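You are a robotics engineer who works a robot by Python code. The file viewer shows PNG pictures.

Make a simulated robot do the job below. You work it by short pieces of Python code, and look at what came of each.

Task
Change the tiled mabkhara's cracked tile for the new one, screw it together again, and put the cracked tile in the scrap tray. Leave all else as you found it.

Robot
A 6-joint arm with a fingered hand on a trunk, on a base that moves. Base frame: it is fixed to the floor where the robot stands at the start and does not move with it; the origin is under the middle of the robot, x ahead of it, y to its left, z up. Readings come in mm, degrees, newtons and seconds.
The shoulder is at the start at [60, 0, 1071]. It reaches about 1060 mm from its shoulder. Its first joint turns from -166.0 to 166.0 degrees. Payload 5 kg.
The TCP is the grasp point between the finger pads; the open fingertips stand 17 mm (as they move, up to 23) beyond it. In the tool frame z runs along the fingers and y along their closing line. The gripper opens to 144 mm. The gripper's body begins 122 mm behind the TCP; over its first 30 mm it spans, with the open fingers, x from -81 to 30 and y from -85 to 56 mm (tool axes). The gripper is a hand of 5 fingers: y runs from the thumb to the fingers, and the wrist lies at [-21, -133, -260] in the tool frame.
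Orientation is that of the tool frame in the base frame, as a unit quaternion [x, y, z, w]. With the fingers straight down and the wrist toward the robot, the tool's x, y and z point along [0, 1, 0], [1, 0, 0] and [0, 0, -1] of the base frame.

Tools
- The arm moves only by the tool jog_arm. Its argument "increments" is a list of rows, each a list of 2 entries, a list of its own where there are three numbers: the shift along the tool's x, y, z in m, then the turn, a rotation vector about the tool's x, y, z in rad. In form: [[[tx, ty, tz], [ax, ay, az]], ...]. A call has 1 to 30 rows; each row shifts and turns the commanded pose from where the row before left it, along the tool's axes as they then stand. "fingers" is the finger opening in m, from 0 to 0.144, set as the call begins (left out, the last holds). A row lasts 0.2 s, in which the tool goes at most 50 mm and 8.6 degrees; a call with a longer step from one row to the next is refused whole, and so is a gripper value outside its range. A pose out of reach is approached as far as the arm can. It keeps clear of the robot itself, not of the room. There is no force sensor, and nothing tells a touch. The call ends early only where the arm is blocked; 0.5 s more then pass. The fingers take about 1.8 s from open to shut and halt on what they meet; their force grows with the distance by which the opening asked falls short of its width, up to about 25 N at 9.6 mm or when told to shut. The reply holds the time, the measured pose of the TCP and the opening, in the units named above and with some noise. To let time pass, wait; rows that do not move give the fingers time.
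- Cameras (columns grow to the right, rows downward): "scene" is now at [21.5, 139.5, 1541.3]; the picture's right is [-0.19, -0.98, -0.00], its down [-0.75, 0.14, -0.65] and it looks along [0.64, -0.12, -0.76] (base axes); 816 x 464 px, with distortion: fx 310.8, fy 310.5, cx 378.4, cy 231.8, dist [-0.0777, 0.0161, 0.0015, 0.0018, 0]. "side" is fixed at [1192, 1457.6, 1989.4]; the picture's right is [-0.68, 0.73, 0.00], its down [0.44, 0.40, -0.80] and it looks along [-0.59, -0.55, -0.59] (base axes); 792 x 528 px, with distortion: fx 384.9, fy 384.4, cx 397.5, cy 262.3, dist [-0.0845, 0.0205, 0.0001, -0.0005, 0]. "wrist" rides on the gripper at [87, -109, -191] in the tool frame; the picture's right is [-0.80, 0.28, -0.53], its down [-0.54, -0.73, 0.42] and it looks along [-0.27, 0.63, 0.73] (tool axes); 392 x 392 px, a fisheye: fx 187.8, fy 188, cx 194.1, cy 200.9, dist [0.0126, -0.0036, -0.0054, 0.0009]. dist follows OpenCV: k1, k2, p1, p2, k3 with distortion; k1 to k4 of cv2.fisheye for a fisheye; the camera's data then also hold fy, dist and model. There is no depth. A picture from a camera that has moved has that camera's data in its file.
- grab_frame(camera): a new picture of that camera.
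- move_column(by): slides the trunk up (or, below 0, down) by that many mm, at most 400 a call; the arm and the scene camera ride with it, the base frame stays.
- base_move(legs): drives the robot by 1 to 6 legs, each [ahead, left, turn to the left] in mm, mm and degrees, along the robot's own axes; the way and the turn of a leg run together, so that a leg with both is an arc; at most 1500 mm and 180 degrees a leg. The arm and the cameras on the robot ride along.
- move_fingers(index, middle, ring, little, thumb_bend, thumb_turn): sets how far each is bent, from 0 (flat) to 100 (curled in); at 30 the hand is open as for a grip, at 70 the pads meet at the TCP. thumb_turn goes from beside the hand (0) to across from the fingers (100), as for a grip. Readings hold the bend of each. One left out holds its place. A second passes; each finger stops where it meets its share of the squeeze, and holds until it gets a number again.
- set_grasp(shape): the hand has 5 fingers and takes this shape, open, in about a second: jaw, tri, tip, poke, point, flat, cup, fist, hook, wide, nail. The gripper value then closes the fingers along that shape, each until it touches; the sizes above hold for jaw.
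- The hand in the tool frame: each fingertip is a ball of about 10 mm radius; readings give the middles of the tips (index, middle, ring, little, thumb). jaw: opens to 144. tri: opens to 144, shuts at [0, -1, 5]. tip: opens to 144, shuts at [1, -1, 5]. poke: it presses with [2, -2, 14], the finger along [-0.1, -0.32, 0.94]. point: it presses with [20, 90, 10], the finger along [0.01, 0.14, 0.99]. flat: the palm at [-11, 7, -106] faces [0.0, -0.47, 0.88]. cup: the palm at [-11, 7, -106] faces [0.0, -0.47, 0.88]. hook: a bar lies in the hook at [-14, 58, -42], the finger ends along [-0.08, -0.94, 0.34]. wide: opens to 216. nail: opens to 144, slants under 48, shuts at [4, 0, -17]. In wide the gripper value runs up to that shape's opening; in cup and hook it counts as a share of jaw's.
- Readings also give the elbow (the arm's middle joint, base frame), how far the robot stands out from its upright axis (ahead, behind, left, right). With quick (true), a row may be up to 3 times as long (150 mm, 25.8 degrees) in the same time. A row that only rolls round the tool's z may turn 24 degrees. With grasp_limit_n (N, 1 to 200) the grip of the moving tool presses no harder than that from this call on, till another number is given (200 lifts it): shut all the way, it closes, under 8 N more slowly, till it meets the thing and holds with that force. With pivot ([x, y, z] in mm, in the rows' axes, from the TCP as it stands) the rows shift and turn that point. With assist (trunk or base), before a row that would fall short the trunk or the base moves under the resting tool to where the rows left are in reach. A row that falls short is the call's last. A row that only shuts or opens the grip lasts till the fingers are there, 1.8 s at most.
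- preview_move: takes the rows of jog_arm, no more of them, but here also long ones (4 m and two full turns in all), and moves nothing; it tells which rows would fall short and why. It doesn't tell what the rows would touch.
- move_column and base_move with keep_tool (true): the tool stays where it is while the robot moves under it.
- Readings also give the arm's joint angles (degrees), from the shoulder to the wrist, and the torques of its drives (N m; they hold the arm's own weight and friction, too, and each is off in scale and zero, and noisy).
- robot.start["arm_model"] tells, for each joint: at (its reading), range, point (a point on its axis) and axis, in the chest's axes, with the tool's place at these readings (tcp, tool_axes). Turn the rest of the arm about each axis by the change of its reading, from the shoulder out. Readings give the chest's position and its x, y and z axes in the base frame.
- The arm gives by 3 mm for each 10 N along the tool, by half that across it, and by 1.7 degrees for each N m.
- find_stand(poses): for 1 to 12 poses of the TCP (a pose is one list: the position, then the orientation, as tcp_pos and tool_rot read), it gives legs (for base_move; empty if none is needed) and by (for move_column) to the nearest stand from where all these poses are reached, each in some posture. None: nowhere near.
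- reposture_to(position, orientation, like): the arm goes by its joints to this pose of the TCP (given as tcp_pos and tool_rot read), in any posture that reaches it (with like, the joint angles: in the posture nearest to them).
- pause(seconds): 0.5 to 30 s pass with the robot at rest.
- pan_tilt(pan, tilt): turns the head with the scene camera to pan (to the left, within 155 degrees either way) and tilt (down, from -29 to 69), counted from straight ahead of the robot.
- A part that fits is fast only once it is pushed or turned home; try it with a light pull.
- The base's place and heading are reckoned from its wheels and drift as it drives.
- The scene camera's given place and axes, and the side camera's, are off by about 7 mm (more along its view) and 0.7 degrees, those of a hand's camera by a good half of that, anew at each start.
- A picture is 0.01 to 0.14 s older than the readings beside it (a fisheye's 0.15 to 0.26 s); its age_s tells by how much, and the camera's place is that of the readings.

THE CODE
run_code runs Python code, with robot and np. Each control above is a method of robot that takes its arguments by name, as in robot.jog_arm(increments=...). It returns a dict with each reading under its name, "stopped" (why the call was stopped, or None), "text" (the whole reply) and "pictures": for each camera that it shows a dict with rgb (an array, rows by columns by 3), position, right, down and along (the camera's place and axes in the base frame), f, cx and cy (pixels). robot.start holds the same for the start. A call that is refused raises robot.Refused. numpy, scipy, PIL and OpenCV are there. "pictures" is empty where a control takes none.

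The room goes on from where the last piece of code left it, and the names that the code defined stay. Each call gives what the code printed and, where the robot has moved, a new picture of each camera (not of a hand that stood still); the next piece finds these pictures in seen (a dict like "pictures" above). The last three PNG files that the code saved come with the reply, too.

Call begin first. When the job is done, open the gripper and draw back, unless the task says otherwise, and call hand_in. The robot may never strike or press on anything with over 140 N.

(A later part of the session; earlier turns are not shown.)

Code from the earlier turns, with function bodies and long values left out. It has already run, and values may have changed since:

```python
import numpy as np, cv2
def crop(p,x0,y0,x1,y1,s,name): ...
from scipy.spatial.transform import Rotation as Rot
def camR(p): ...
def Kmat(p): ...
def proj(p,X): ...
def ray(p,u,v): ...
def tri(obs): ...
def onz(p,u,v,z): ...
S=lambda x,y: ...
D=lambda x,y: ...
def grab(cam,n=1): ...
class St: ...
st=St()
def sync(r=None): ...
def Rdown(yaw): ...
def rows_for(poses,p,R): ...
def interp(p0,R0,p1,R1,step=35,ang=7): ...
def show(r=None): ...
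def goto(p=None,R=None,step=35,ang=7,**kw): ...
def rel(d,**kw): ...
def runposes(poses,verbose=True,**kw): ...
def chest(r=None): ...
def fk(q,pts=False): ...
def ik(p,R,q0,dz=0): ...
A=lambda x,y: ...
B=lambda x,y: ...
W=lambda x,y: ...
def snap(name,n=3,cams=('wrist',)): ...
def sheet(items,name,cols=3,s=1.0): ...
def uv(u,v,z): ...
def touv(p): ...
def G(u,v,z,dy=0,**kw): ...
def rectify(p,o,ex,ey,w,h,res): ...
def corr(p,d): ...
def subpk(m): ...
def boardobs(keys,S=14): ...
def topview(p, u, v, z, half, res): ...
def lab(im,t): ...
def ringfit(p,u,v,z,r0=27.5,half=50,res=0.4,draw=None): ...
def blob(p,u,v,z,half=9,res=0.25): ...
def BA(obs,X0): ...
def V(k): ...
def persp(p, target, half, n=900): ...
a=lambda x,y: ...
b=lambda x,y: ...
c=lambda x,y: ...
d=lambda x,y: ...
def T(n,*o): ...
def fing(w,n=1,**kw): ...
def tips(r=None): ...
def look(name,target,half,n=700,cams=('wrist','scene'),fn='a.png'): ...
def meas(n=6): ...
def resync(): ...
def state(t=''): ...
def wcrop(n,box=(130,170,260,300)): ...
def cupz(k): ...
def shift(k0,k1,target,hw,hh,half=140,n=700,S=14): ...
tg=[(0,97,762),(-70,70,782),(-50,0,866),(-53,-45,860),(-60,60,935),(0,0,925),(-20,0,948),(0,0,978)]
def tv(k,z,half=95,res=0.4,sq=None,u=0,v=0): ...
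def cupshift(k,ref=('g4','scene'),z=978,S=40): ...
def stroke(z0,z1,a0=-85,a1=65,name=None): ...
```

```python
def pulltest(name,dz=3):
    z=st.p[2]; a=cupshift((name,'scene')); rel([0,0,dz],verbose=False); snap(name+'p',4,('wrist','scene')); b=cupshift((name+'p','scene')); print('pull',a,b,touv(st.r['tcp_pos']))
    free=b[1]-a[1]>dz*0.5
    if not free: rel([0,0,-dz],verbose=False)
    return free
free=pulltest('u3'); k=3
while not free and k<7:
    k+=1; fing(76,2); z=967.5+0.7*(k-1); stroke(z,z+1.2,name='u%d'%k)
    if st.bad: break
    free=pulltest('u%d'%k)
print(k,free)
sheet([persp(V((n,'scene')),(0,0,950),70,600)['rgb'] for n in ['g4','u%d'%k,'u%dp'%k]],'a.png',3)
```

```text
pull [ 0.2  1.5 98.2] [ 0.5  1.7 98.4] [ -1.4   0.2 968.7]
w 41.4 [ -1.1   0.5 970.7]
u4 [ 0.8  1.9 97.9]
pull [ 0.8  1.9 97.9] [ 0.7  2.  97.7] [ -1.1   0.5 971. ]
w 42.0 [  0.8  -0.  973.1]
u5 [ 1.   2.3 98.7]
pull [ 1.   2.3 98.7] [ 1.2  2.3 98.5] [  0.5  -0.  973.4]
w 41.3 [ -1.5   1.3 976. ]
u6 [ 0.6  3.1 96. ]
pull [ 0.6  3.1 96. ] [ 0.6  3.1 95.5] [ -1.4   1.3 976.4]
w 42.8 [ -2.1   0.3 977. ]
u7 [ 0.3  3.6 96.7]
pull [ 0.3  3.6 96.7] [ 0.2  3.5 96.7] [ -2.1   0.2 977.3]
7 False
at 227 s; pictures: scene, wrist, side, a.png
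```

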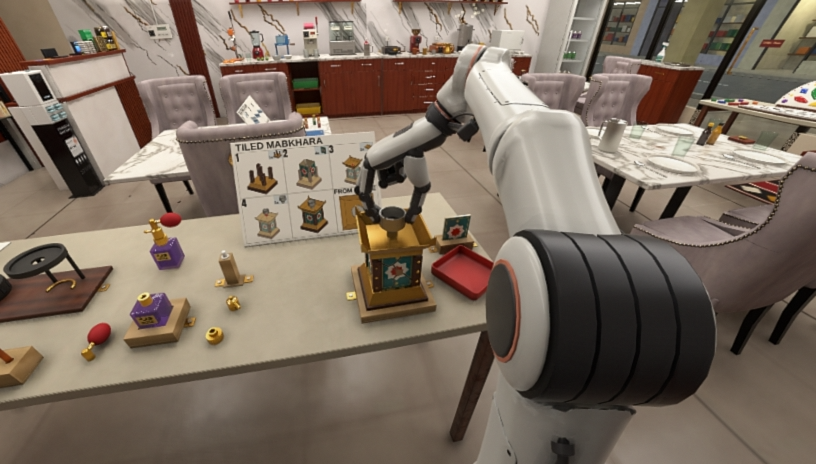

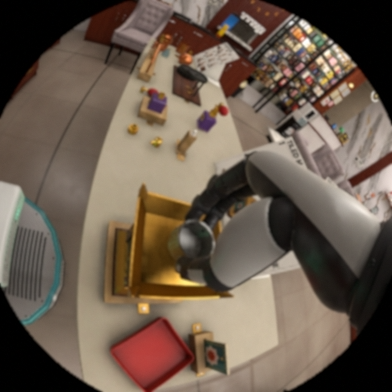

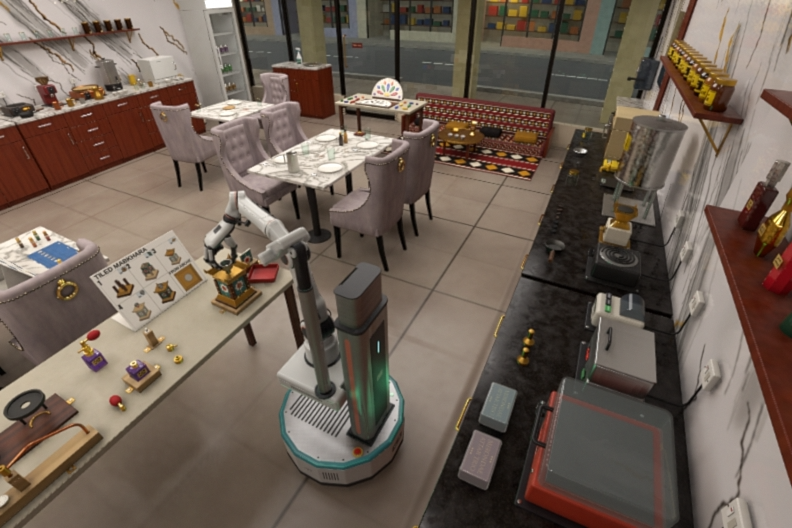

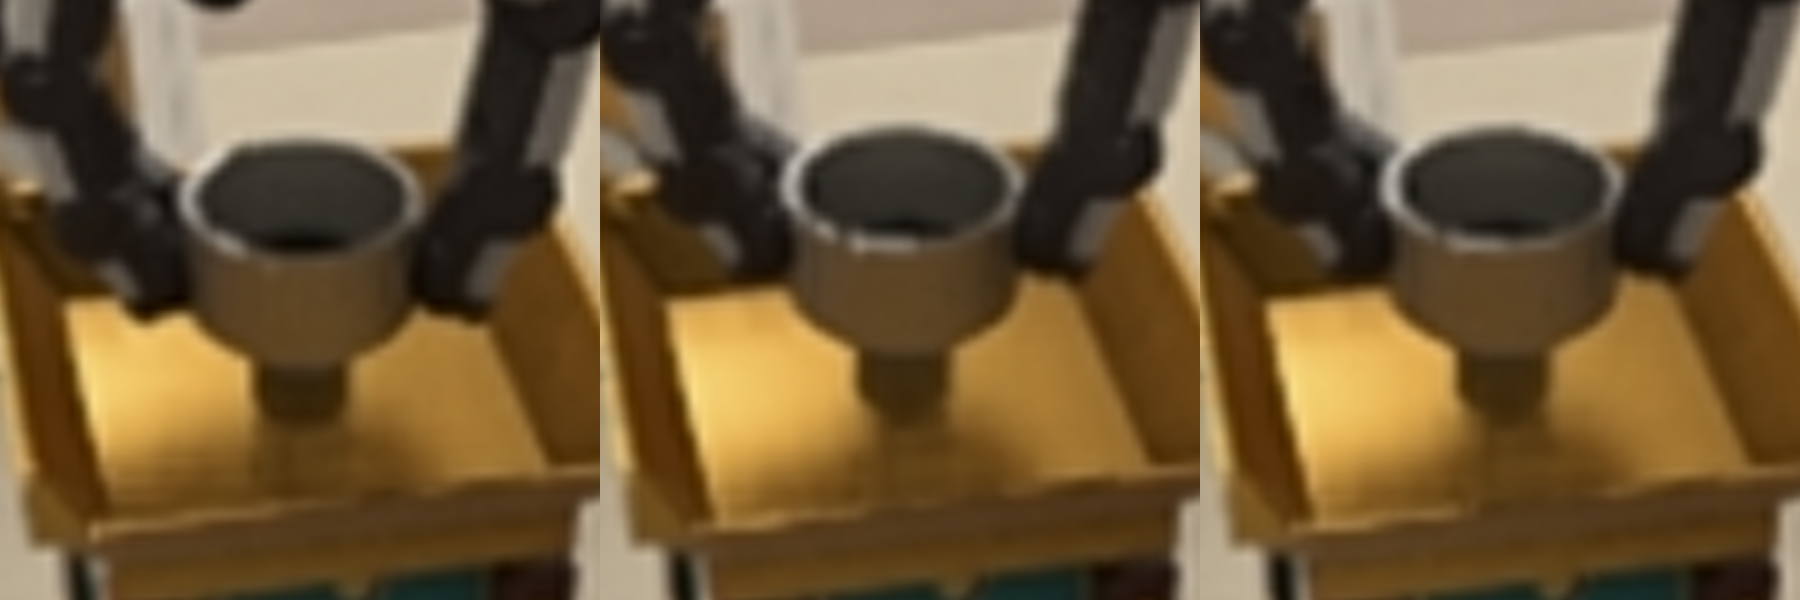

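```python
print(touv(st.p)); print(st.r['text'])
fing(76,2); print(touv(st.r['tcp_pos']))
for i in range(5):
    r=robot.pause(seconds=0.5); print(r['time_s'],touv(r['tcp_pos']),r['chest position'],r['trunk travel left (down, up)'])
for dz in [3,0,-3,0,0]:
    rel([0,0,dz],verbose=False); print(dz,touv(st.p),touv(st.r['tcp_pos']),touv(robot.pause(seconds=1)['tcp_pos']))
```

```text
[  0.    0.  972.9]
time_s: 226.9
tcp_pos: [697.2, -43.9, 977.1]
tool_rot: [0.764, 0.646, 0.002, -0.001]
width: 42.0
shape: tri
bend: [59.0, 59.0, 100.0, 100.0, 56.0, 100.0]
fingertips: [[12.0, 30.6, 5.6], [-12.0, 31.3, 5.4], [-36.0, -6.0, -92.8], [-52.1, -8.0, -99.8], [1.0, -35.0, 3.4]]
joint angles: [17.0, 5.7, 0.0, 78.8, 1.5, 109.5, -115.9]
joint torques: [1.4, -22.45, -0.58, -16.5, 2.16, 0.07, 0.0]
elbow: [576.0, 360.6, 1157.9]
joints allow a turn about the tool's z of: [170.0, -30.0]
trunk travel left (down, up): [-220.0, 370.0]
robot x, y, heading: [559.8, 492.0, -75.2]
stands out: [649.0, 319.0, 319.0, 319.0]
chest position: [564.1, 491.1, 810.8]
chest axes: [[0.2585, -0.966, -0.0009], [0.966, 0.2585, -0.0005], [0.0007, -0.0007, 1.0]]
head pan, tilt: [-12.0, 34.9]
[ -1.2  -1.  978.6]
229.3 [ -1.2  -1.  978.6] [563.9, 491.1, 810.7] [-220.0, 370.0]
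229.8 [ -1.2  -1.  978.6] [563.9, 491.1, 810.7] [-220.0, 370.0]
230.3 [ -1.2  -1.  978.6] [563.9, 491.1, 810.7] [-220.0, 370.0]
230.9 [ -1.2  -1.  978.6] [563.9, 491.1, 810.7] [-220.0, 370.0]
231.4 [ -1.2  -1.  978.6] [563.9, 491.1, 810.7] [-220.0, 370.0]
3 [  0.    0.  975.9] [  0.1  -0.8 981.9] [  0.2  -0.8 981.5]
0 [  0.    0.  975.9] [  0.2  -0.9 981.5] [  0.2  -0.8 981.5]
-3 [  0.    0.  972.9] [  0.2  -1.2 977.5] [  0.1  -0.8 977.8]
0 [  0.    0.  972.9] [  0.1  -0.8 977.8] [  0.1  -0.8 977.8]
0 [  0.    0.  972.9] [  0.1  -0.8 977.8] [  0.1  -0.8 977.8]
at 238 s; pictures: scene, wrist, side
```

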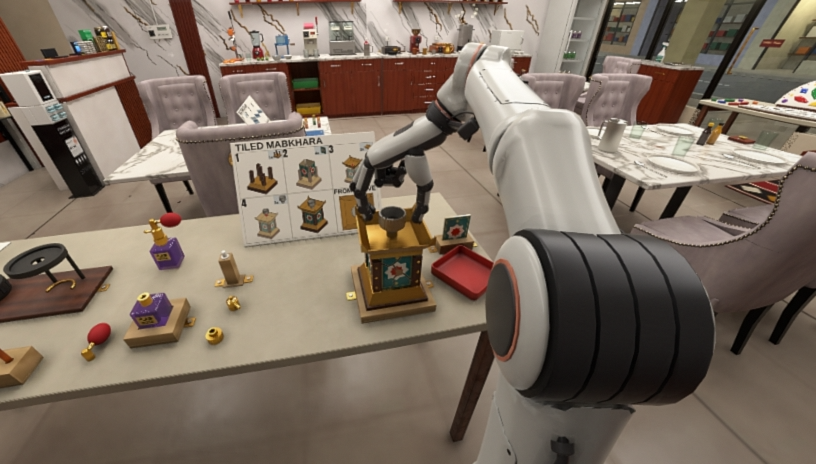

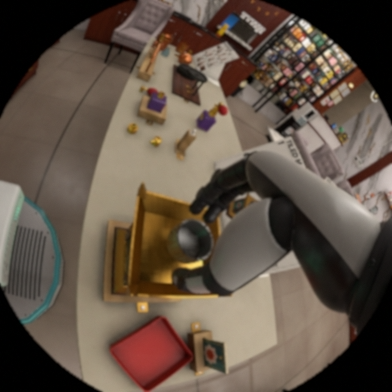

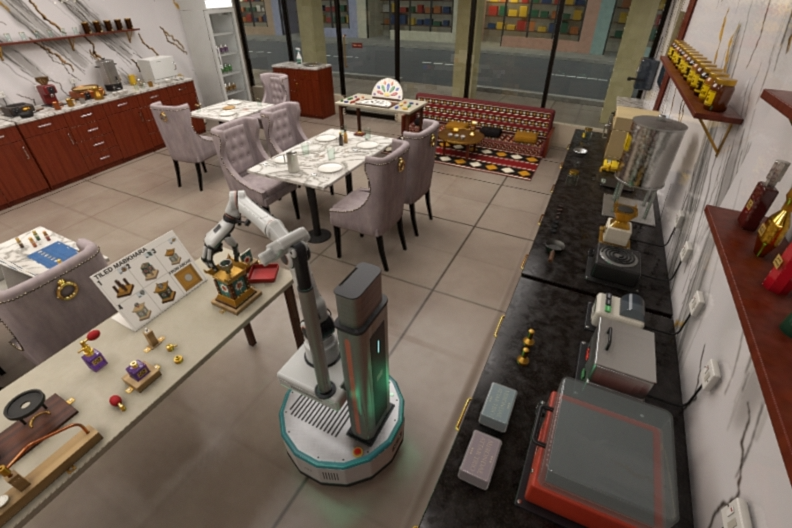

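```python
def anchor(g=1.0):
    p=np.array(st.r['tcp_pos']); R=Rot.from_quat(st.r['tool_rot'])
    st.p=st.p+g*(p-st.p); st.R=Rot.from_rotvec(g*(R*st.R.inv()).as_rotvec())*st.R
hist=[3.6]; k=7; free=False
def ustroke(k,h):
    if st.r['width']<70: fing(76,2)
    anchor(0.7); z=967.5+h
    G(0,0,z,-85,ang=8,verbose=False); anchor(0.5); G(0,0,z,-85,verbose=False)
    fing(0,1); G(0,0,z+3.2,65,ang=7,verbose=False)
    name='u%d'%k; snap(name,4,('wrist','scene')); s=cupshift((name,'scene')); print(k,'w',st.r['width'],touv(st.r['tcp_pos']),s); return s[1]
anchor()
while k<13:
    k+=1; h=ustroke(k,hist[-1]); 
    if st.bad: break
    hist.append(h)
    if h-hist[-2]>1.8: free=True; break
print(k,free,hist)
sheet([persp(V((n,'scene')),(0,0,950),70,600)['rgb'] for n in ['g4','u%d'%(k-1),'u%d'%k]],'a.png',3)
```

```text
8 w 43.8 [ -0.6  -0.6 971.3] [ 0.   4.1 97.8]
9 w 43.9 [  0.7  -0.1 972.2] [-0.3  4.8 98.4]
10 w 43.8 [ -1.1  -0.9 974.2] [ 0.3  6.8 96.7]
10 True [3.6, np.float64(4.066354791451779), np.float64(4.766704707808988), np.float64(6.792239646639461)]
at 278 s; pictures: scene, wrist, side, a.png
```

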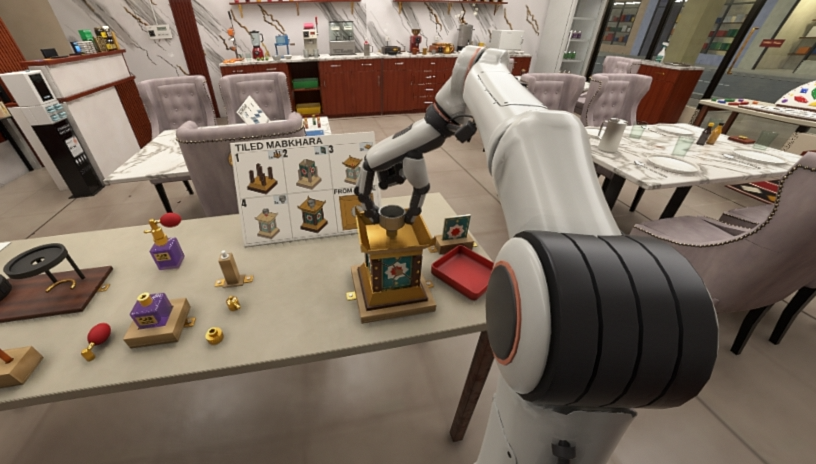

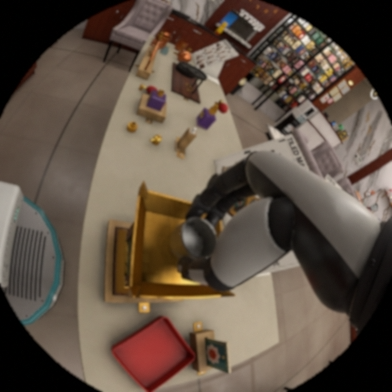

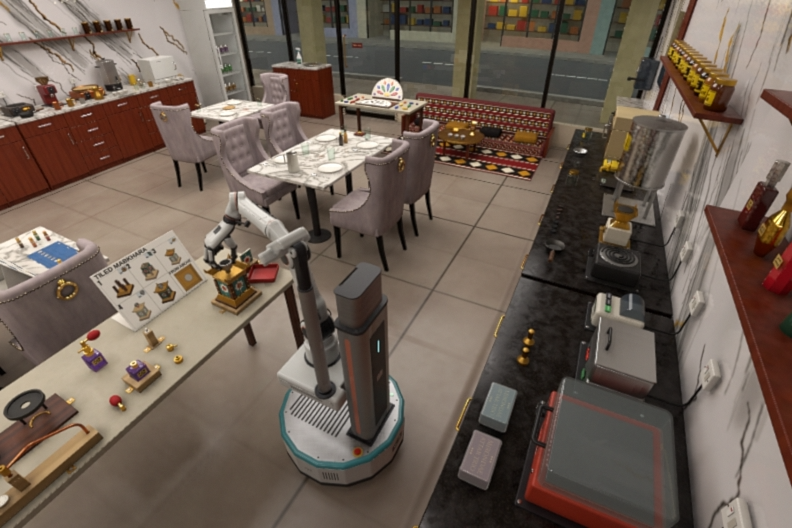

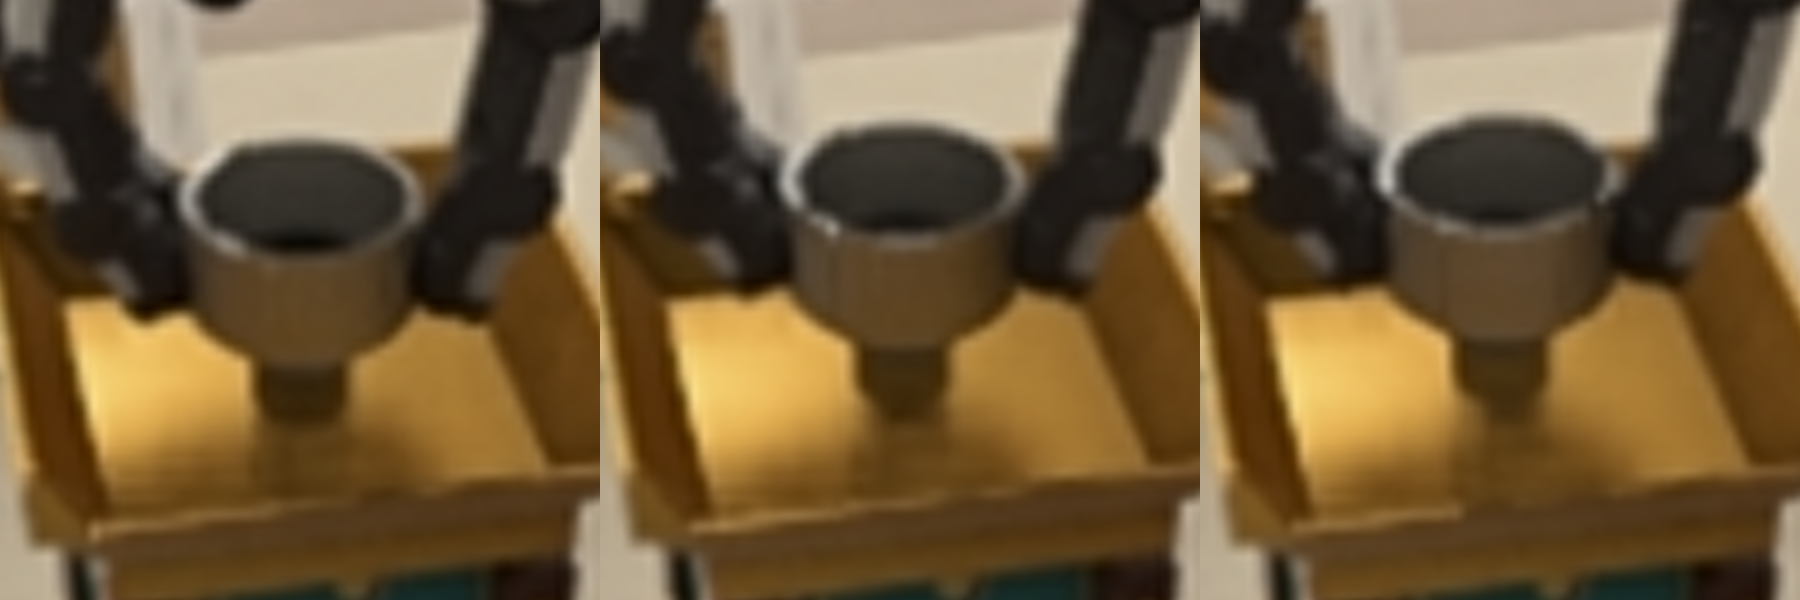

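```python
ims=[];z0=touv(st.r['tcp_pos'])[2]
for i,dz in enumerate([4,8,10,12]):
    za=st.r['tcp_pos'][2]; rel([0,0,dz],step=4,verbose=False); snap('L%d'%i,4,('wrist','scene')); print(touv(st.r['tcp_pos']),st.r['width'])
    ims.append(persp(V(('L%d'%i,'scene')),(0,0,960),80,480)['rgb'])
    if st.r['tcp_pos'][2]-za<dz*0.5: print('held'); break
sheet(ims,'a.png',4)
```

```text
[ -0.3  -0.4 978. ] 43.8
[ -0.6   1.5 985.9] 43.8
[ -0.6   1.1 996. ] 43.8
[  -0.9    1.6 1007.2] 43.8
at 284 s; pictures: scene, wrist, side, a.png
```

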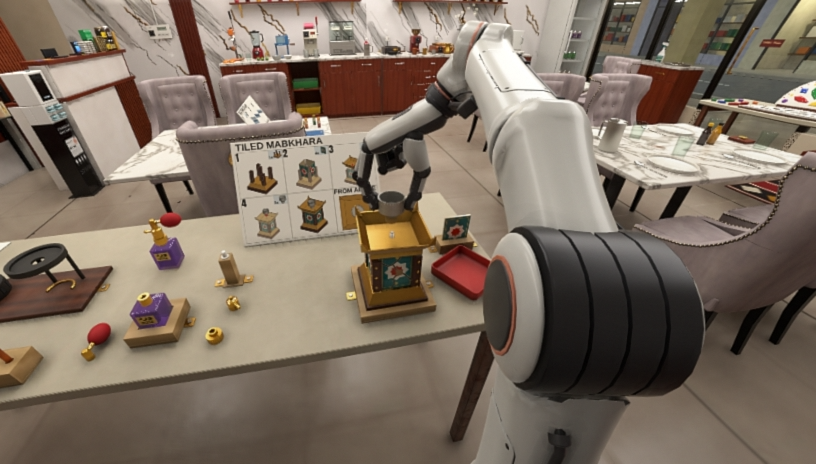

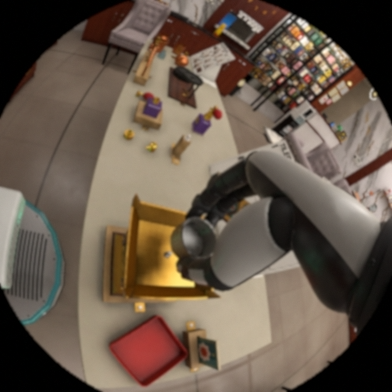

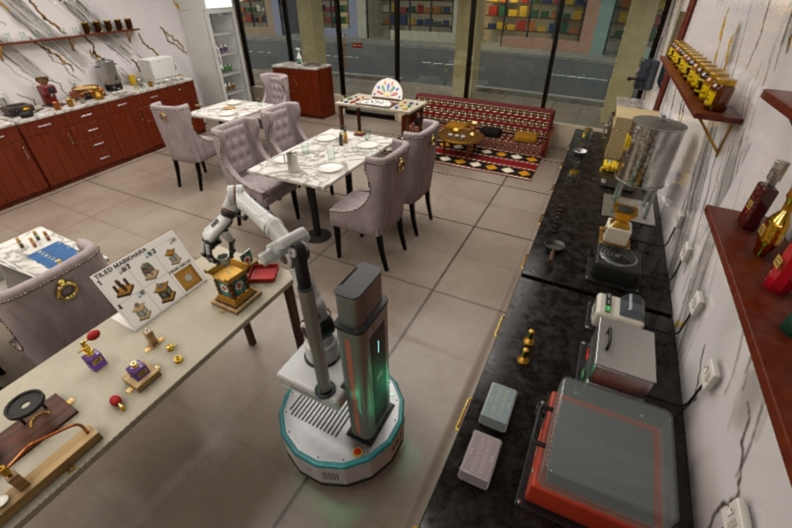

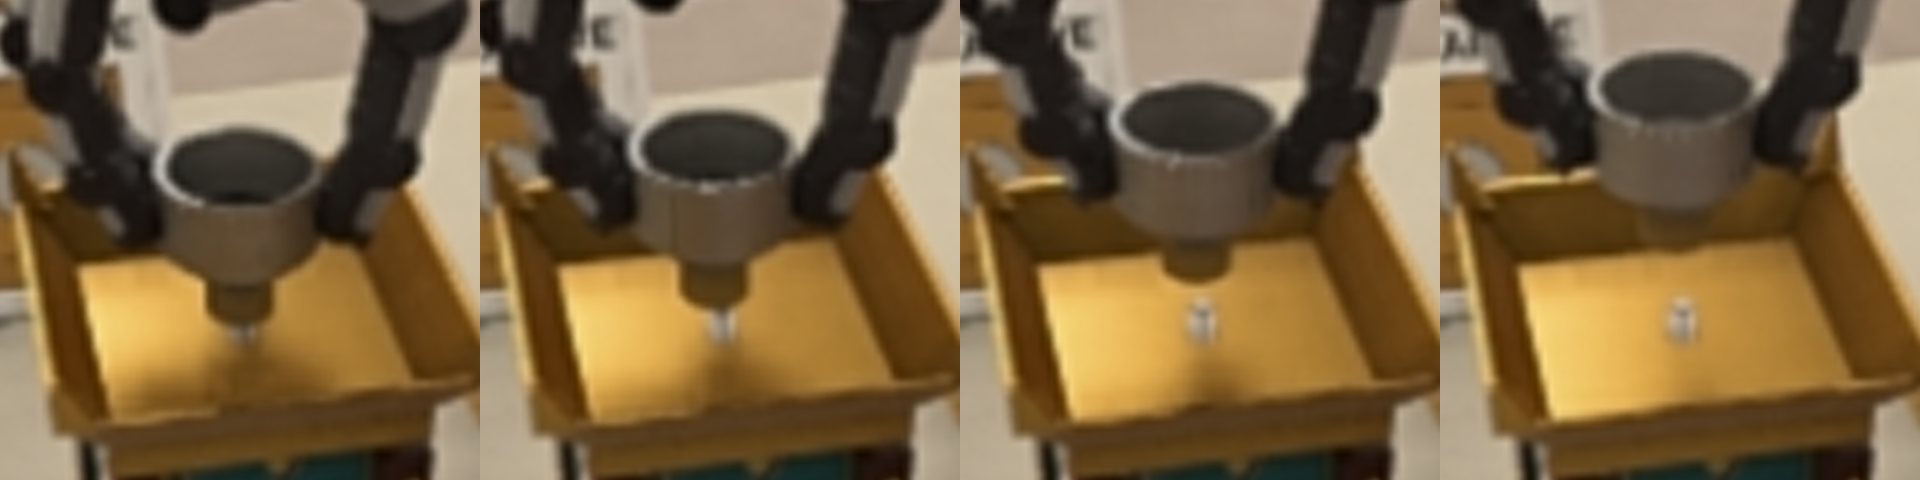

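```python
G(0,0,1050,65,step=15); G(0,0,1060,0); snap('m1',4,('wrist','scene'))
def grid(im,u,v,half,res,stp=50):
    im=im.copy()
    for g in range(-1000,1001,stp):
        y=int(round((u+half-g)/res)); x=int(round((v+half-g)/res))
        if 0<=y<im.shape[0]: cv2.line(im,(0,y),(8,y),(0,255,255),1); cv2.putText(im,str(g),(10,y+4),0,.4,(0,0,255),1)
        if 0<=x<im.shape[1]: cv2.line(im,(x,0),(x,8),(0,255,255),1); cv2.putText(im,str(g),(x-12,20),0,.4,(0,0,255),1)
        for h in range(-1000,1001,stp): cv2.circle(im,(int(round((v+half-h)/res)),y),1,(0,0,255),-1)
    return im
sheet([grid(topview(V(k),50,50,759,380,0.85),50,50,380,0.85) for k in [('m1','wrist'),('s1','scene')]],'a.png',2)
print(touv(tri([(V(('s2','scene')),320+718/6-.5,175+107/6-.5),(V(('t4','wrist')),168/1.2,(628-470)/1.2),(V(('c-145','wrist')),(722-549)/1.4,(710-549)/1.4)])[0]))
print(touv(tri([(V(('s1','scene')),340+1110/7-.5,205+735/7-.5),(V(('t3','wrist')),(1487-1410)/1.2,403/1.2),(V(('c-75','wrist')),297/1.4,495/1.4),(V(('f1','wrist')),(660-470)/1.2,(849-470)/1.2)])[0]))
```

```text
t 284.9 tcp [700.2, -47.9, 1048.4] err [ 2.8 -1.7 -1.6] [0.1 0.2 0.2] w 43.8 q [16.6, 9.3, 0.0, 64.0, -5.3, 121.8, -115.0] stop None
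t 287.8 tcp [699.1, -46.5, 1057.4] err [ 1.7 -0.3 -2.6] [0.2 0.  0.5] w 44.0 q [4.7, -9.6, 0.0, 83.4, -20.5, 82.3, -28.6] stop None
[ 455.5 -299.2  761. ]
[-137.4 -298.5  759. ]
at 288 s; pictures: scene, wrist, side, a.png
```

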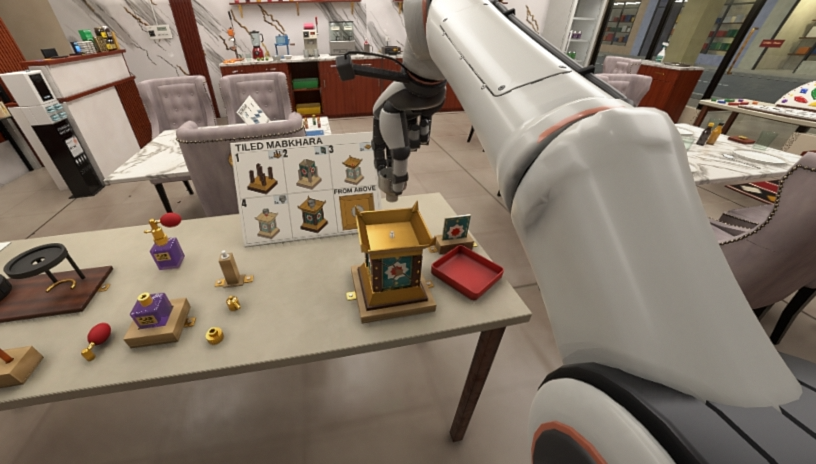

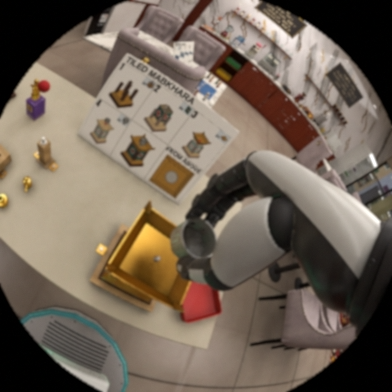

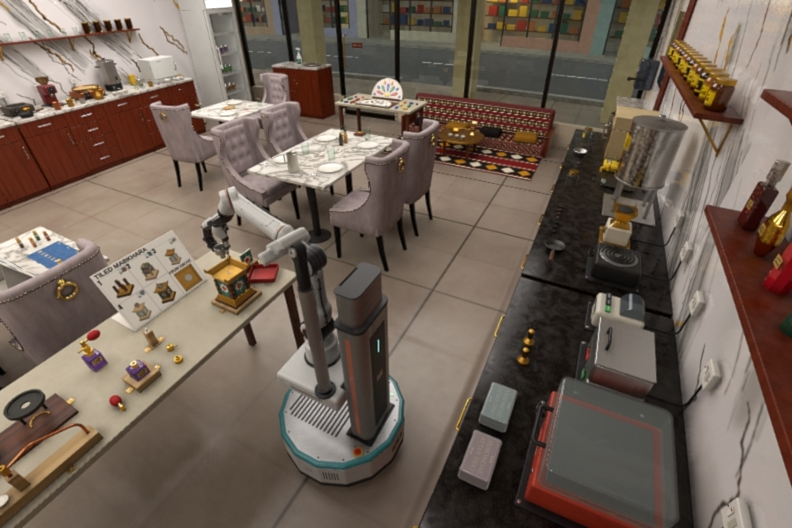

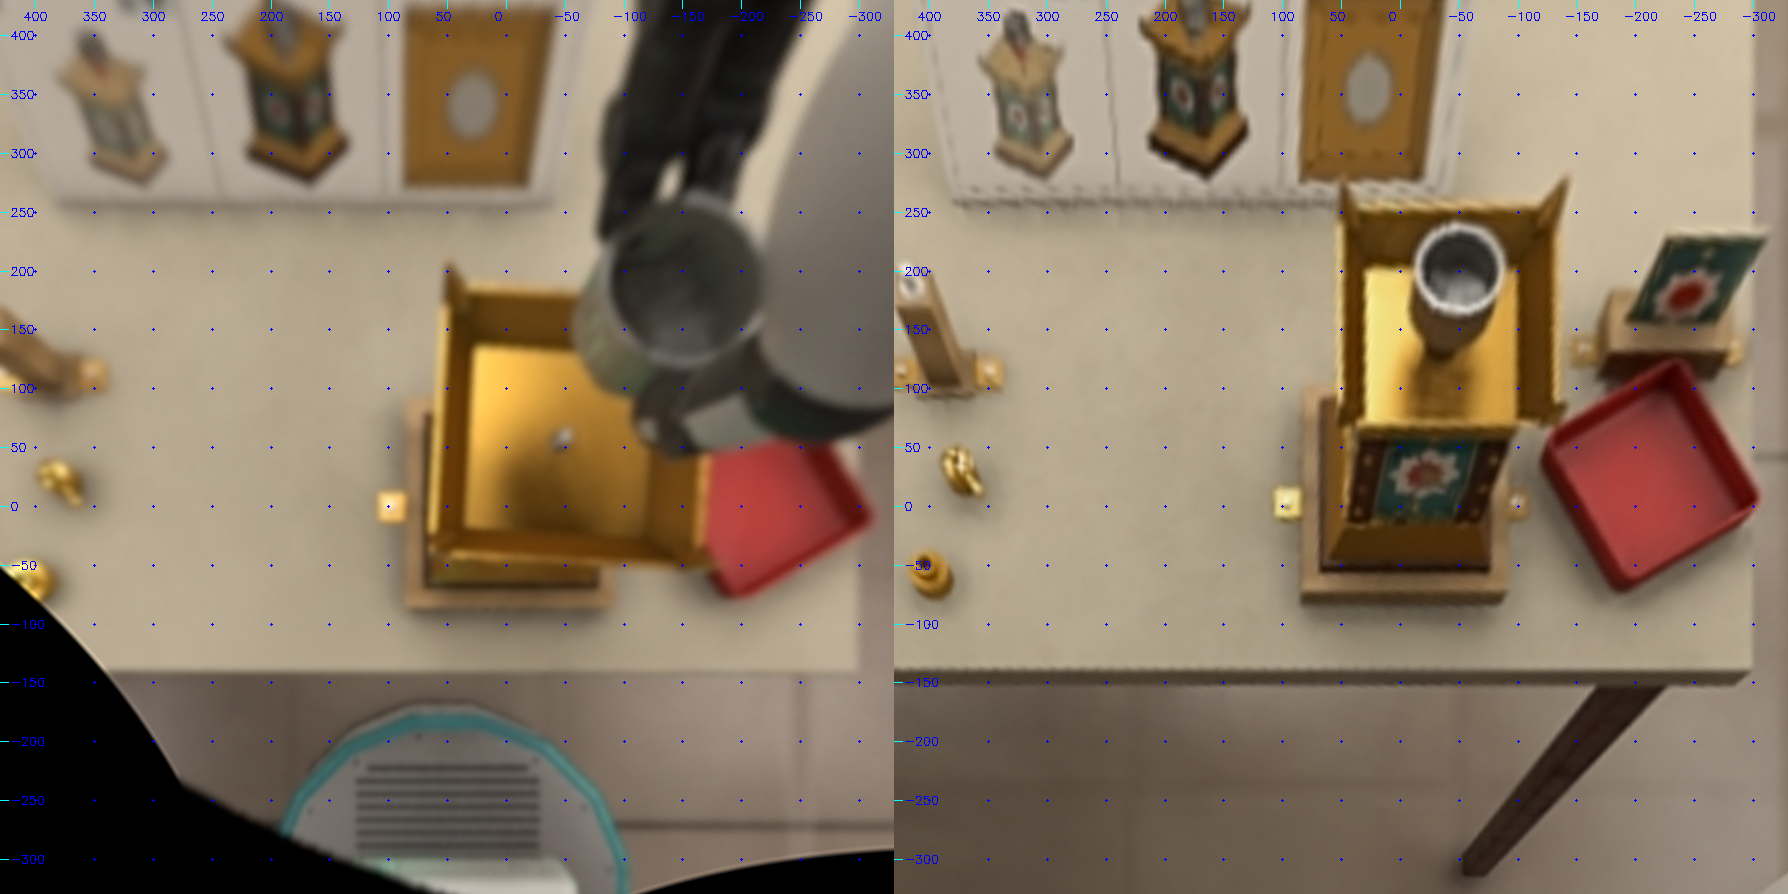

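```python
anchor(0.7)
G(160,220,1040,0); G(160,220,850,0,step=25); anchor(0.5); G(160,220,813,0,step=8)
def probe(z0,z1,dz,u=None,v=None,lag=1.6):
    # go down in steps; report measured minus commanded
    e0=None; out=[]
    for z in np.arange(z0,z1-1e-6,-dz):
        p=st.p.copy(); p[2]=z; goto(p,verbose=False)
        e=st.r['tcp_pos'][2]-z; tq=st.r['joint torques']; print(round(z,1),touv(st.r['tcp_pos']),round(e,1),tq[1],tq[3],st.r['width'],[t[2] for t in np.array(st.r['fingertips'])[[0,1,4]]])
        if e0 is None: e0=e
        if e-e0>lag or st.bad: return True
    return False
print(probe(811,802,1.5))
snap('cupdown',3,('wrist','scene')); look('cupdown',(160,220,790),70,600)
```

```text
t 290.9 tcp [950.0, -146.0, 1040.3] err [-0.8 -0.9  0.3] [ 0.  -0.  -0.2] w 44.0 q [-19.8, 25.5, 0.0, 42.7, -39.6, 91.6, -7.9] stop None
t 293.1 tcp [951.1, -145.6, 850.5] err [ 0.3 -0.5  0.5] [-0.  -0.  -0.2] w 44.0 q [-19.8, 17.3, 0.0, 81.7, -31.0, 54.6, 13.4] stop None
t 294.5 tcp [950.0, -145.7, 811.3] err [-0.8 -0.6 -1.7] [ 0.1  0.  -0.2] w 44.0 q [-19.8, 18.0, 0.0, 86.1, -30.9, 49.0, 17.1] stop None
811.0 [159.4 219.4 810.3] -0.7 -29.68 -17.34 44.0 [np.float64(5.9), np.float64(5.9), np.float64(3.7)]
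809.5 [160.2 217.8 808.5] -1.0 -28.9 -17.56 44.0 [np.float64(5.9), np.float64(5.9), np.float64(3.7)]
808.0 [160.2 218.4 807.2] -0.8 -29.29 -17.28 44.0 [np.float64(5.9), np.float64(5.9), np.float64(3.7)]
806.5 [159.7 220.3 805.5] -1.0 -28.63 -17.97 43.7 [np.float64(5.9), np.float64(5.4), np.float64(3.7)]
805.0 [160.1 220.3 805.3] 0.3 -26.93 -15.73 43.7 [np.float64(5.9), np.float64(5.4), np.float64(3.7)]
803.5 [160.1 220.3 805.1] 1.6 -25.73 -14.87 43.7 [np.float64(5.9), np.float64(5.4), np.float64(3.7)]
True
at 298 s; pictures: scene, wrist, side, a.png
```

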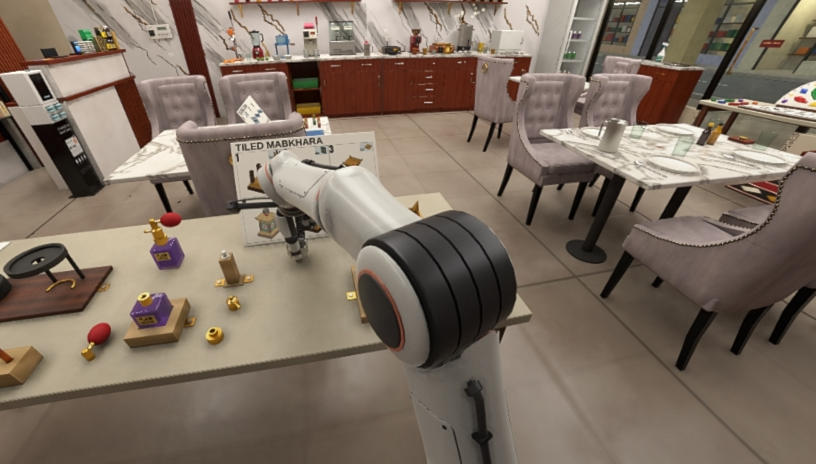

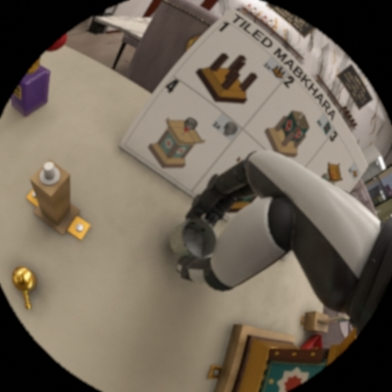

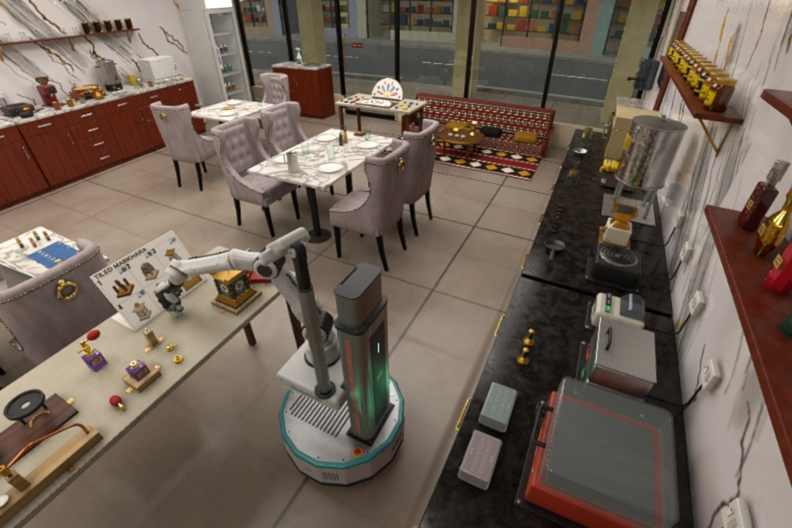

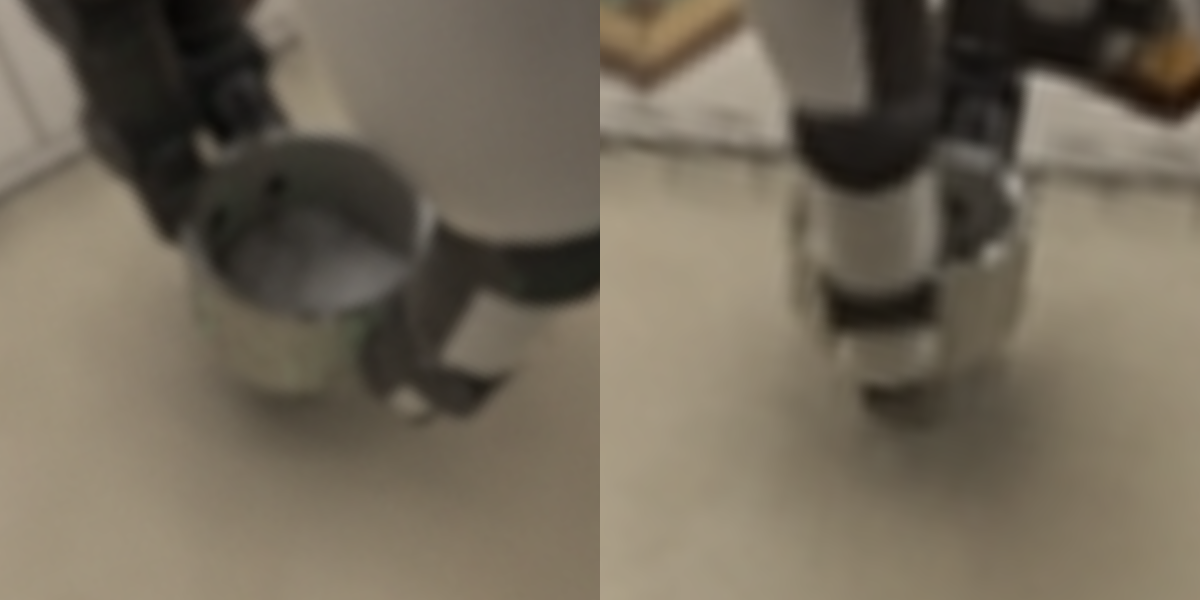

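```python
rel([0,0,1.8],verbose=False)
fing(46,2); tips(); fing(54,2); tips(); fing(74,2); tips()
anchor(); print(touv(st.p))
snap('cuprel',3,('wrist','scene'))
rel([0,0,70],step=12); snap('cupup',3,('wrist','scene')); look('cupup',(160,220,790),70,600)
```

```text
tri 47.7 [57.0, 57.0, 100.0, 100.0, 57.0, 100.0] [[12.6, 33.4, 5.1], [-12.5, 34.0, 5.0], [-36.1, -5.9, -92.7], [-53.3, -6.3, -99.9], [0.0, -36.8, 4.2]]
tri 54.9 [55.0, 55.0, 98.0, 97.0, 55.0, 100.0] [[11.1, 37.4, 5.8], [-12.1, 37.1, 5.3], [-35.3, -10.1, -84.0], [-51.8, -11.6, -89.5], [-1.0, -38.7, 3.8]]
tri 72.5 [49.0, 50.0, 95.0, 96.0, 51.0, 100.0] [[12.1, 47.4, 5.5], [-12.4, 47.3, 4.4], [-34.7, -9.8, -77.6], [-52.4, -12.1, -87.6], [0.0, -47.7, 4.5]]
[160.5 219.8 804.2]
t 303.5 tcp [949.1, -143.8, 874.7] err [-1.6  1.9  0.5] [-0.  0. -0.] w 72.5 q [-19.8, 17.0, 0.0, 78.6, -31.3, 58.5, 11.0] stop None
at 304 s; pictures: scene, wrist, side, a.png
```

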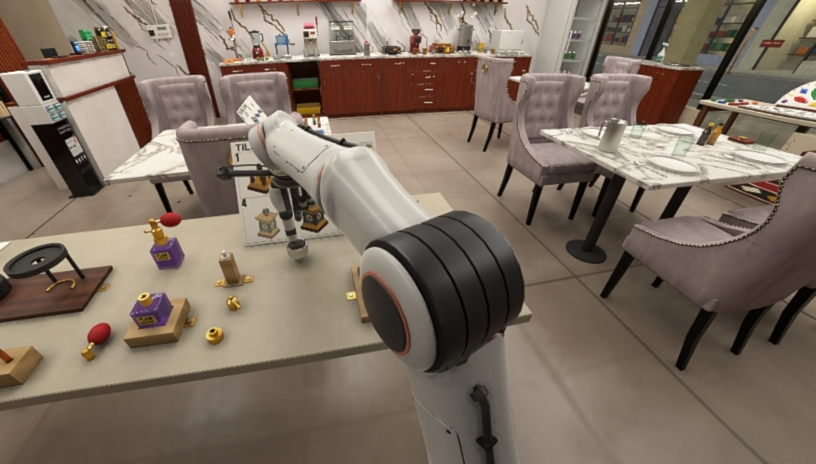

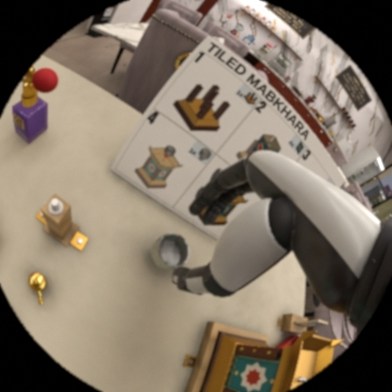

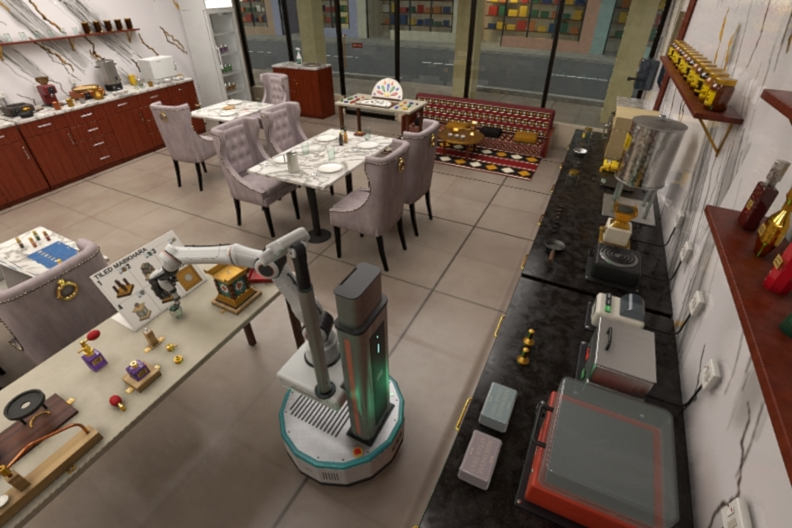

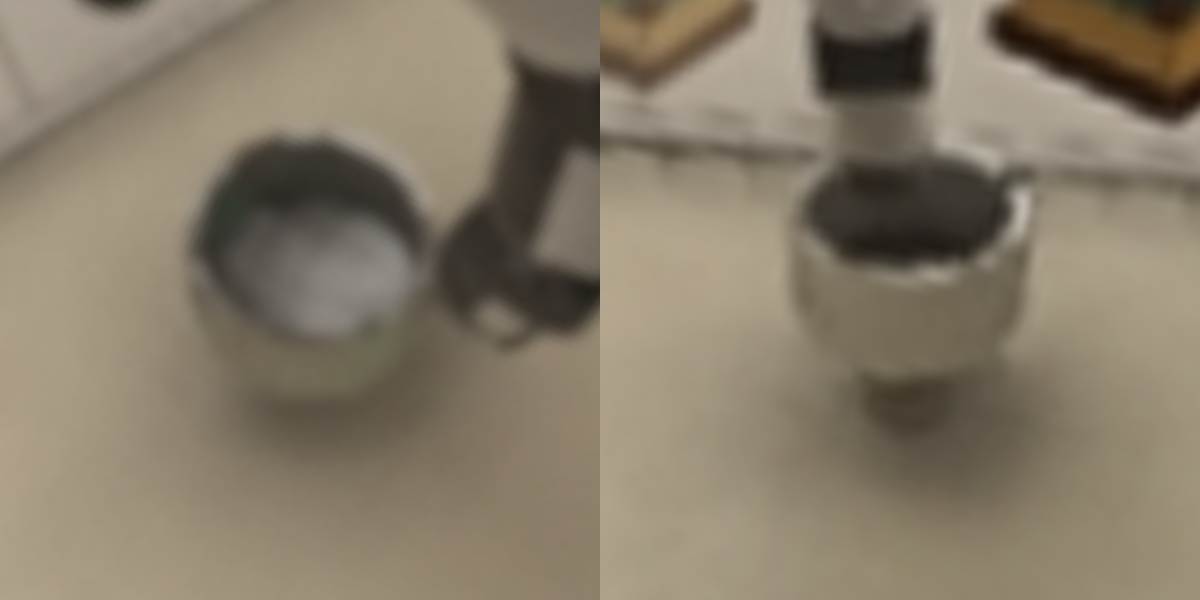

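```python
G(160,220,1040,0,step=25); G(0,0,1050,0); G(0,0,1050,70)
r=robot.set_grasp(shape='wide'); st.r=r; tips(r); ims=[]
for w in [200,170,155,140,125,110]:
    fing(w,2); tips(); 
    if w in(170,140,125): snap('wd%d'%w,2,('scene','wrist')); ims.append(persp(V(('wd%d'%w,'scene')),(0,0,1040),130,620)['rgb'])
sheet(ims,'a.png',3)
```

```text
t 305.9 tcp [950.1, -145.7, 1041.2] err [-0.7 -0.6  1.2] [ 0.   0.  -0.2] w 72.6 q [-19.9, 25.2, 0.0, 43.2, -39.5, 91.3, -7.7] stop None
t 308.5 tcp [697.7, -46.5, 1051.4] err [ 0.3 -0.3  1.4] [-0.  -0.  -0.2] w 72.6 q [4.8, -10.3, 0.0, 85.0, -20.2, 80.8, -27.7] stop None
t 311.6 tcp [697.6, -46.9, 1051.5] err [ 0.2 -0.7  1.5] [-0.1 -0.1 -0.1] w 72.6 q [17.0, 11.5, 0.0, 60.9, -7.4, 127.6, -122.0] stop None
wide 213.2 [16.0, 17.0, 17.0, 7.0, 0.0, 100.0] [[7.9, 113.3, -21.8], [-15.5, 113.4, -20.8], [-39.9, 109.4, -24.4], [-65.5, 103.7, -46.4], [-1.4, -117.8, -20.5]]
wide 198.7 [19.0, 19.0, 17.0, 3.0, 0.0, 100.0] [[8.1, 109.2, -16.1], [-15.0, 110.0, -16.1], [-38.8, 111.1, -21.2], [-63.0, 105.7, -49.0], [-0.1, -110.2, -16.0]]
wide 168.5 [26.0, 26.0, 24.0, 20.0, 3.0, 98.0] [[8.5, 94.8, -3.6], [-15.5, 93.8, -1.9], [-38.2, 95.3, -8.1], [-61.1, 92.2, -35.7], [-0.3, -93.7, -3.7]]
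wide 152.9 [29.0, 28.0, 27.0, 30.0, 37.0, 97.0] [[7.2, 87.4, 1.7], [-15.7, 88.4, 2.6], [-39.1, 89.0, -2.9], [-60.1, 80.4, -26.4], [0.1, -87.2, 0.2]]
wide 135.1 [32.0, 31.0, 31.0, 34.0, 32.0, 97.0] [[8.4, 79.5, 5.6], [-15.7, 79.9, 5.3], [-39.1, 80.5, 0.6], [-60.2, 73.9, -24.2], [-0.6, -81.7, 3.1]]
wide 126.7 [35.0, 35.0, 35.0, 37.0, 35.0, 98.0] [[8.8, 71.1, 6.4], [-14.7, 72.6, 5.4], [-39.1, 73.2, 0.7], [-61.0, 72.3, -23.2], [0.6, -73.6, 4.6]]
wide 110.5 [39.0, 40.0, 39.0, 41.0, 39.0, 99.0] [[7.7, 65.5, 5.9], [-15.8, 65.0, 6.5], [-39.3, 65.7, 0.2], [-60.8, 66.1, -19.8], [0.0, -66.4, 4.3]]
at 323 s; pictures: scene, wrist, side, a.png
```

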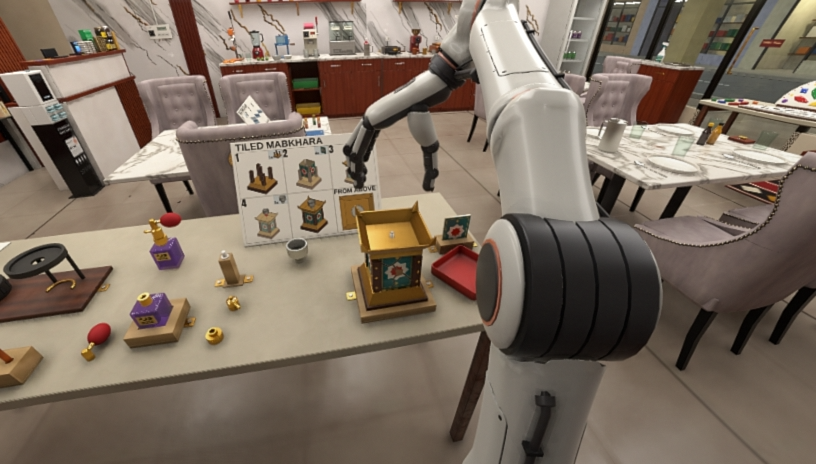

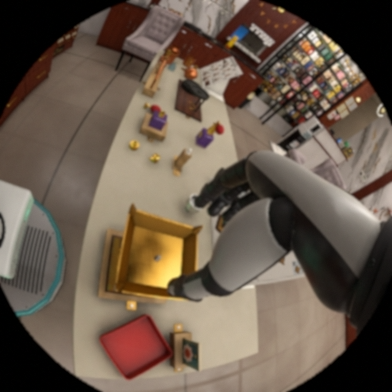

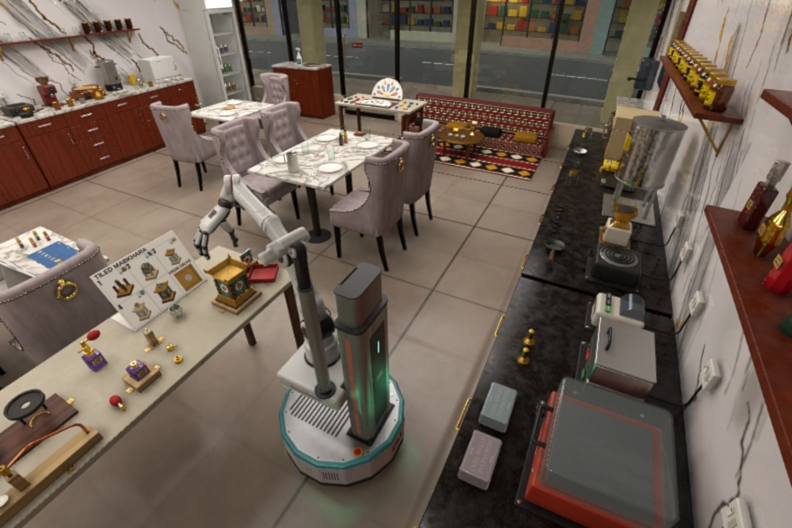

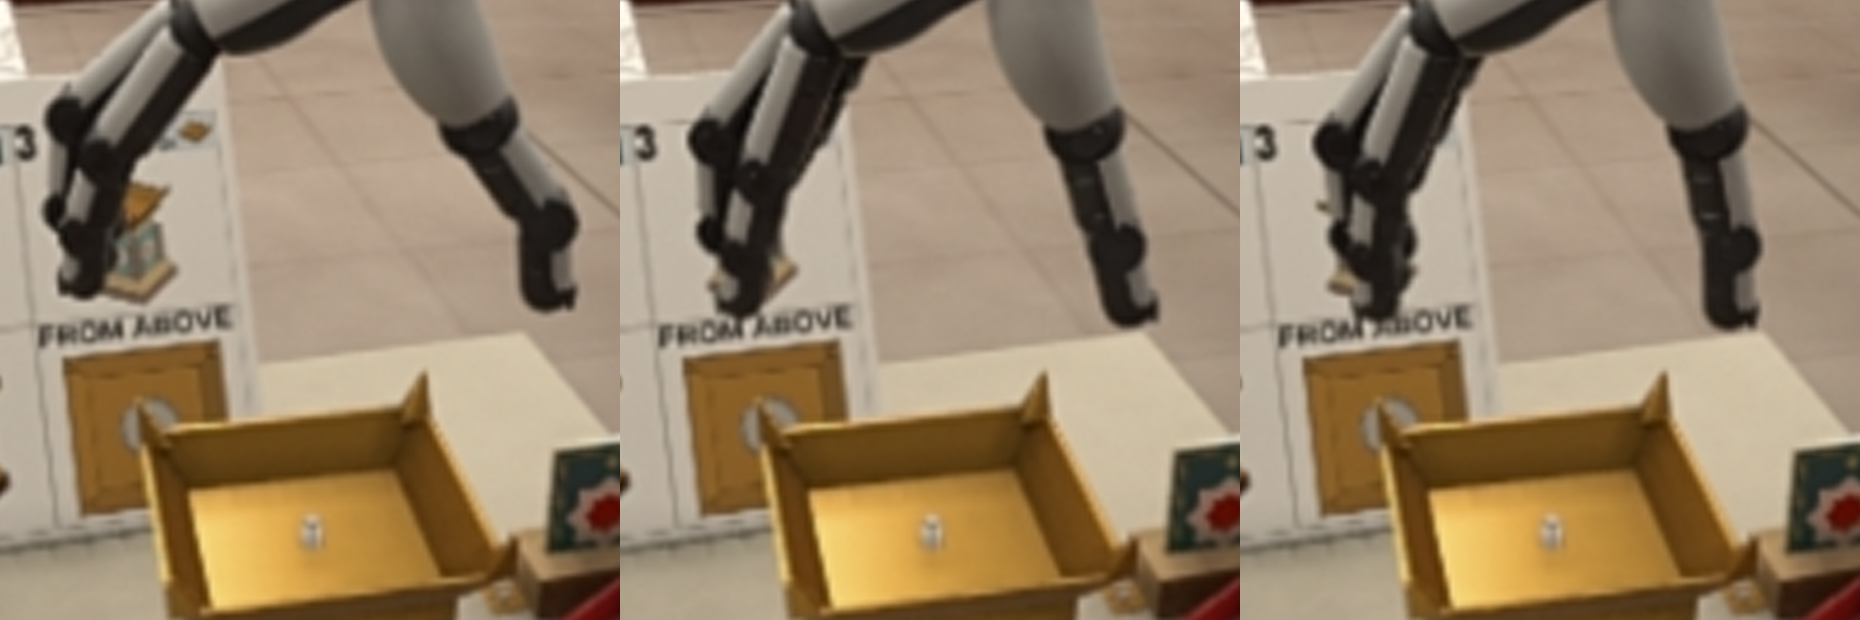

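```python
fing(170,2); G(0,0,1050,0); snap('cr0',3,('wrist','scene'))
def drawlines(p,lines,col=(0,255,255)):
    im=p['rgb'].copy()
    for L in lines:
        q=proj(p,np.array([uv(*x) for x in L])); cv2.polylines(im,[np.round(q*16).astype(np.int32)],False,col,1,cv2.LINE_AA,4)
    return im
def sq(h,z,ang=0,u=0,v=0,h2=None):
    h2=h if h2 is None else h2
    a=np.radians(ang);return [(u+x*np.cos(a)-y*np.sin(a),v+x*np.sin(a)+y*np.cos(a),z) for x,y in [(h,h2),(h,-h2),(-h,-h2),(-h,h2),(h,h2)]]
ang=-3.2
L=[sq(70,949,ang),sq(71,964,ang),sq(48.5,921,ang),sq(52.5,909,ang),[(0,0,921),(0,0,933)]]
sheet([drawlines(persp(V(k),(0,0,935),115,640),L) for k in [('cr0','wrist'),('cr0','scene'),('wd140','wrist')]]+[drawlines(persp(V(k),(0,0,935),115,640),[sq(70,949),sq(71,964),sq(48.5,921),sq(52.5,909)]) for k in [('t3','wrist'),('f2','wrist'),('w2','wrist')]],'a.png',3)
```

```text
t 326.9 tcp [697.5, -46.3, 1051.5] err [ 0.1 -0.1  1.5] [-0.1 -0.1 -0.2] w 169.6 q [4.8, -10.4, 0.0, 85.2, -20.1, 80.6, -27.5] stop None
at 327 s; pictures: scene, wrist, side, a.png
```

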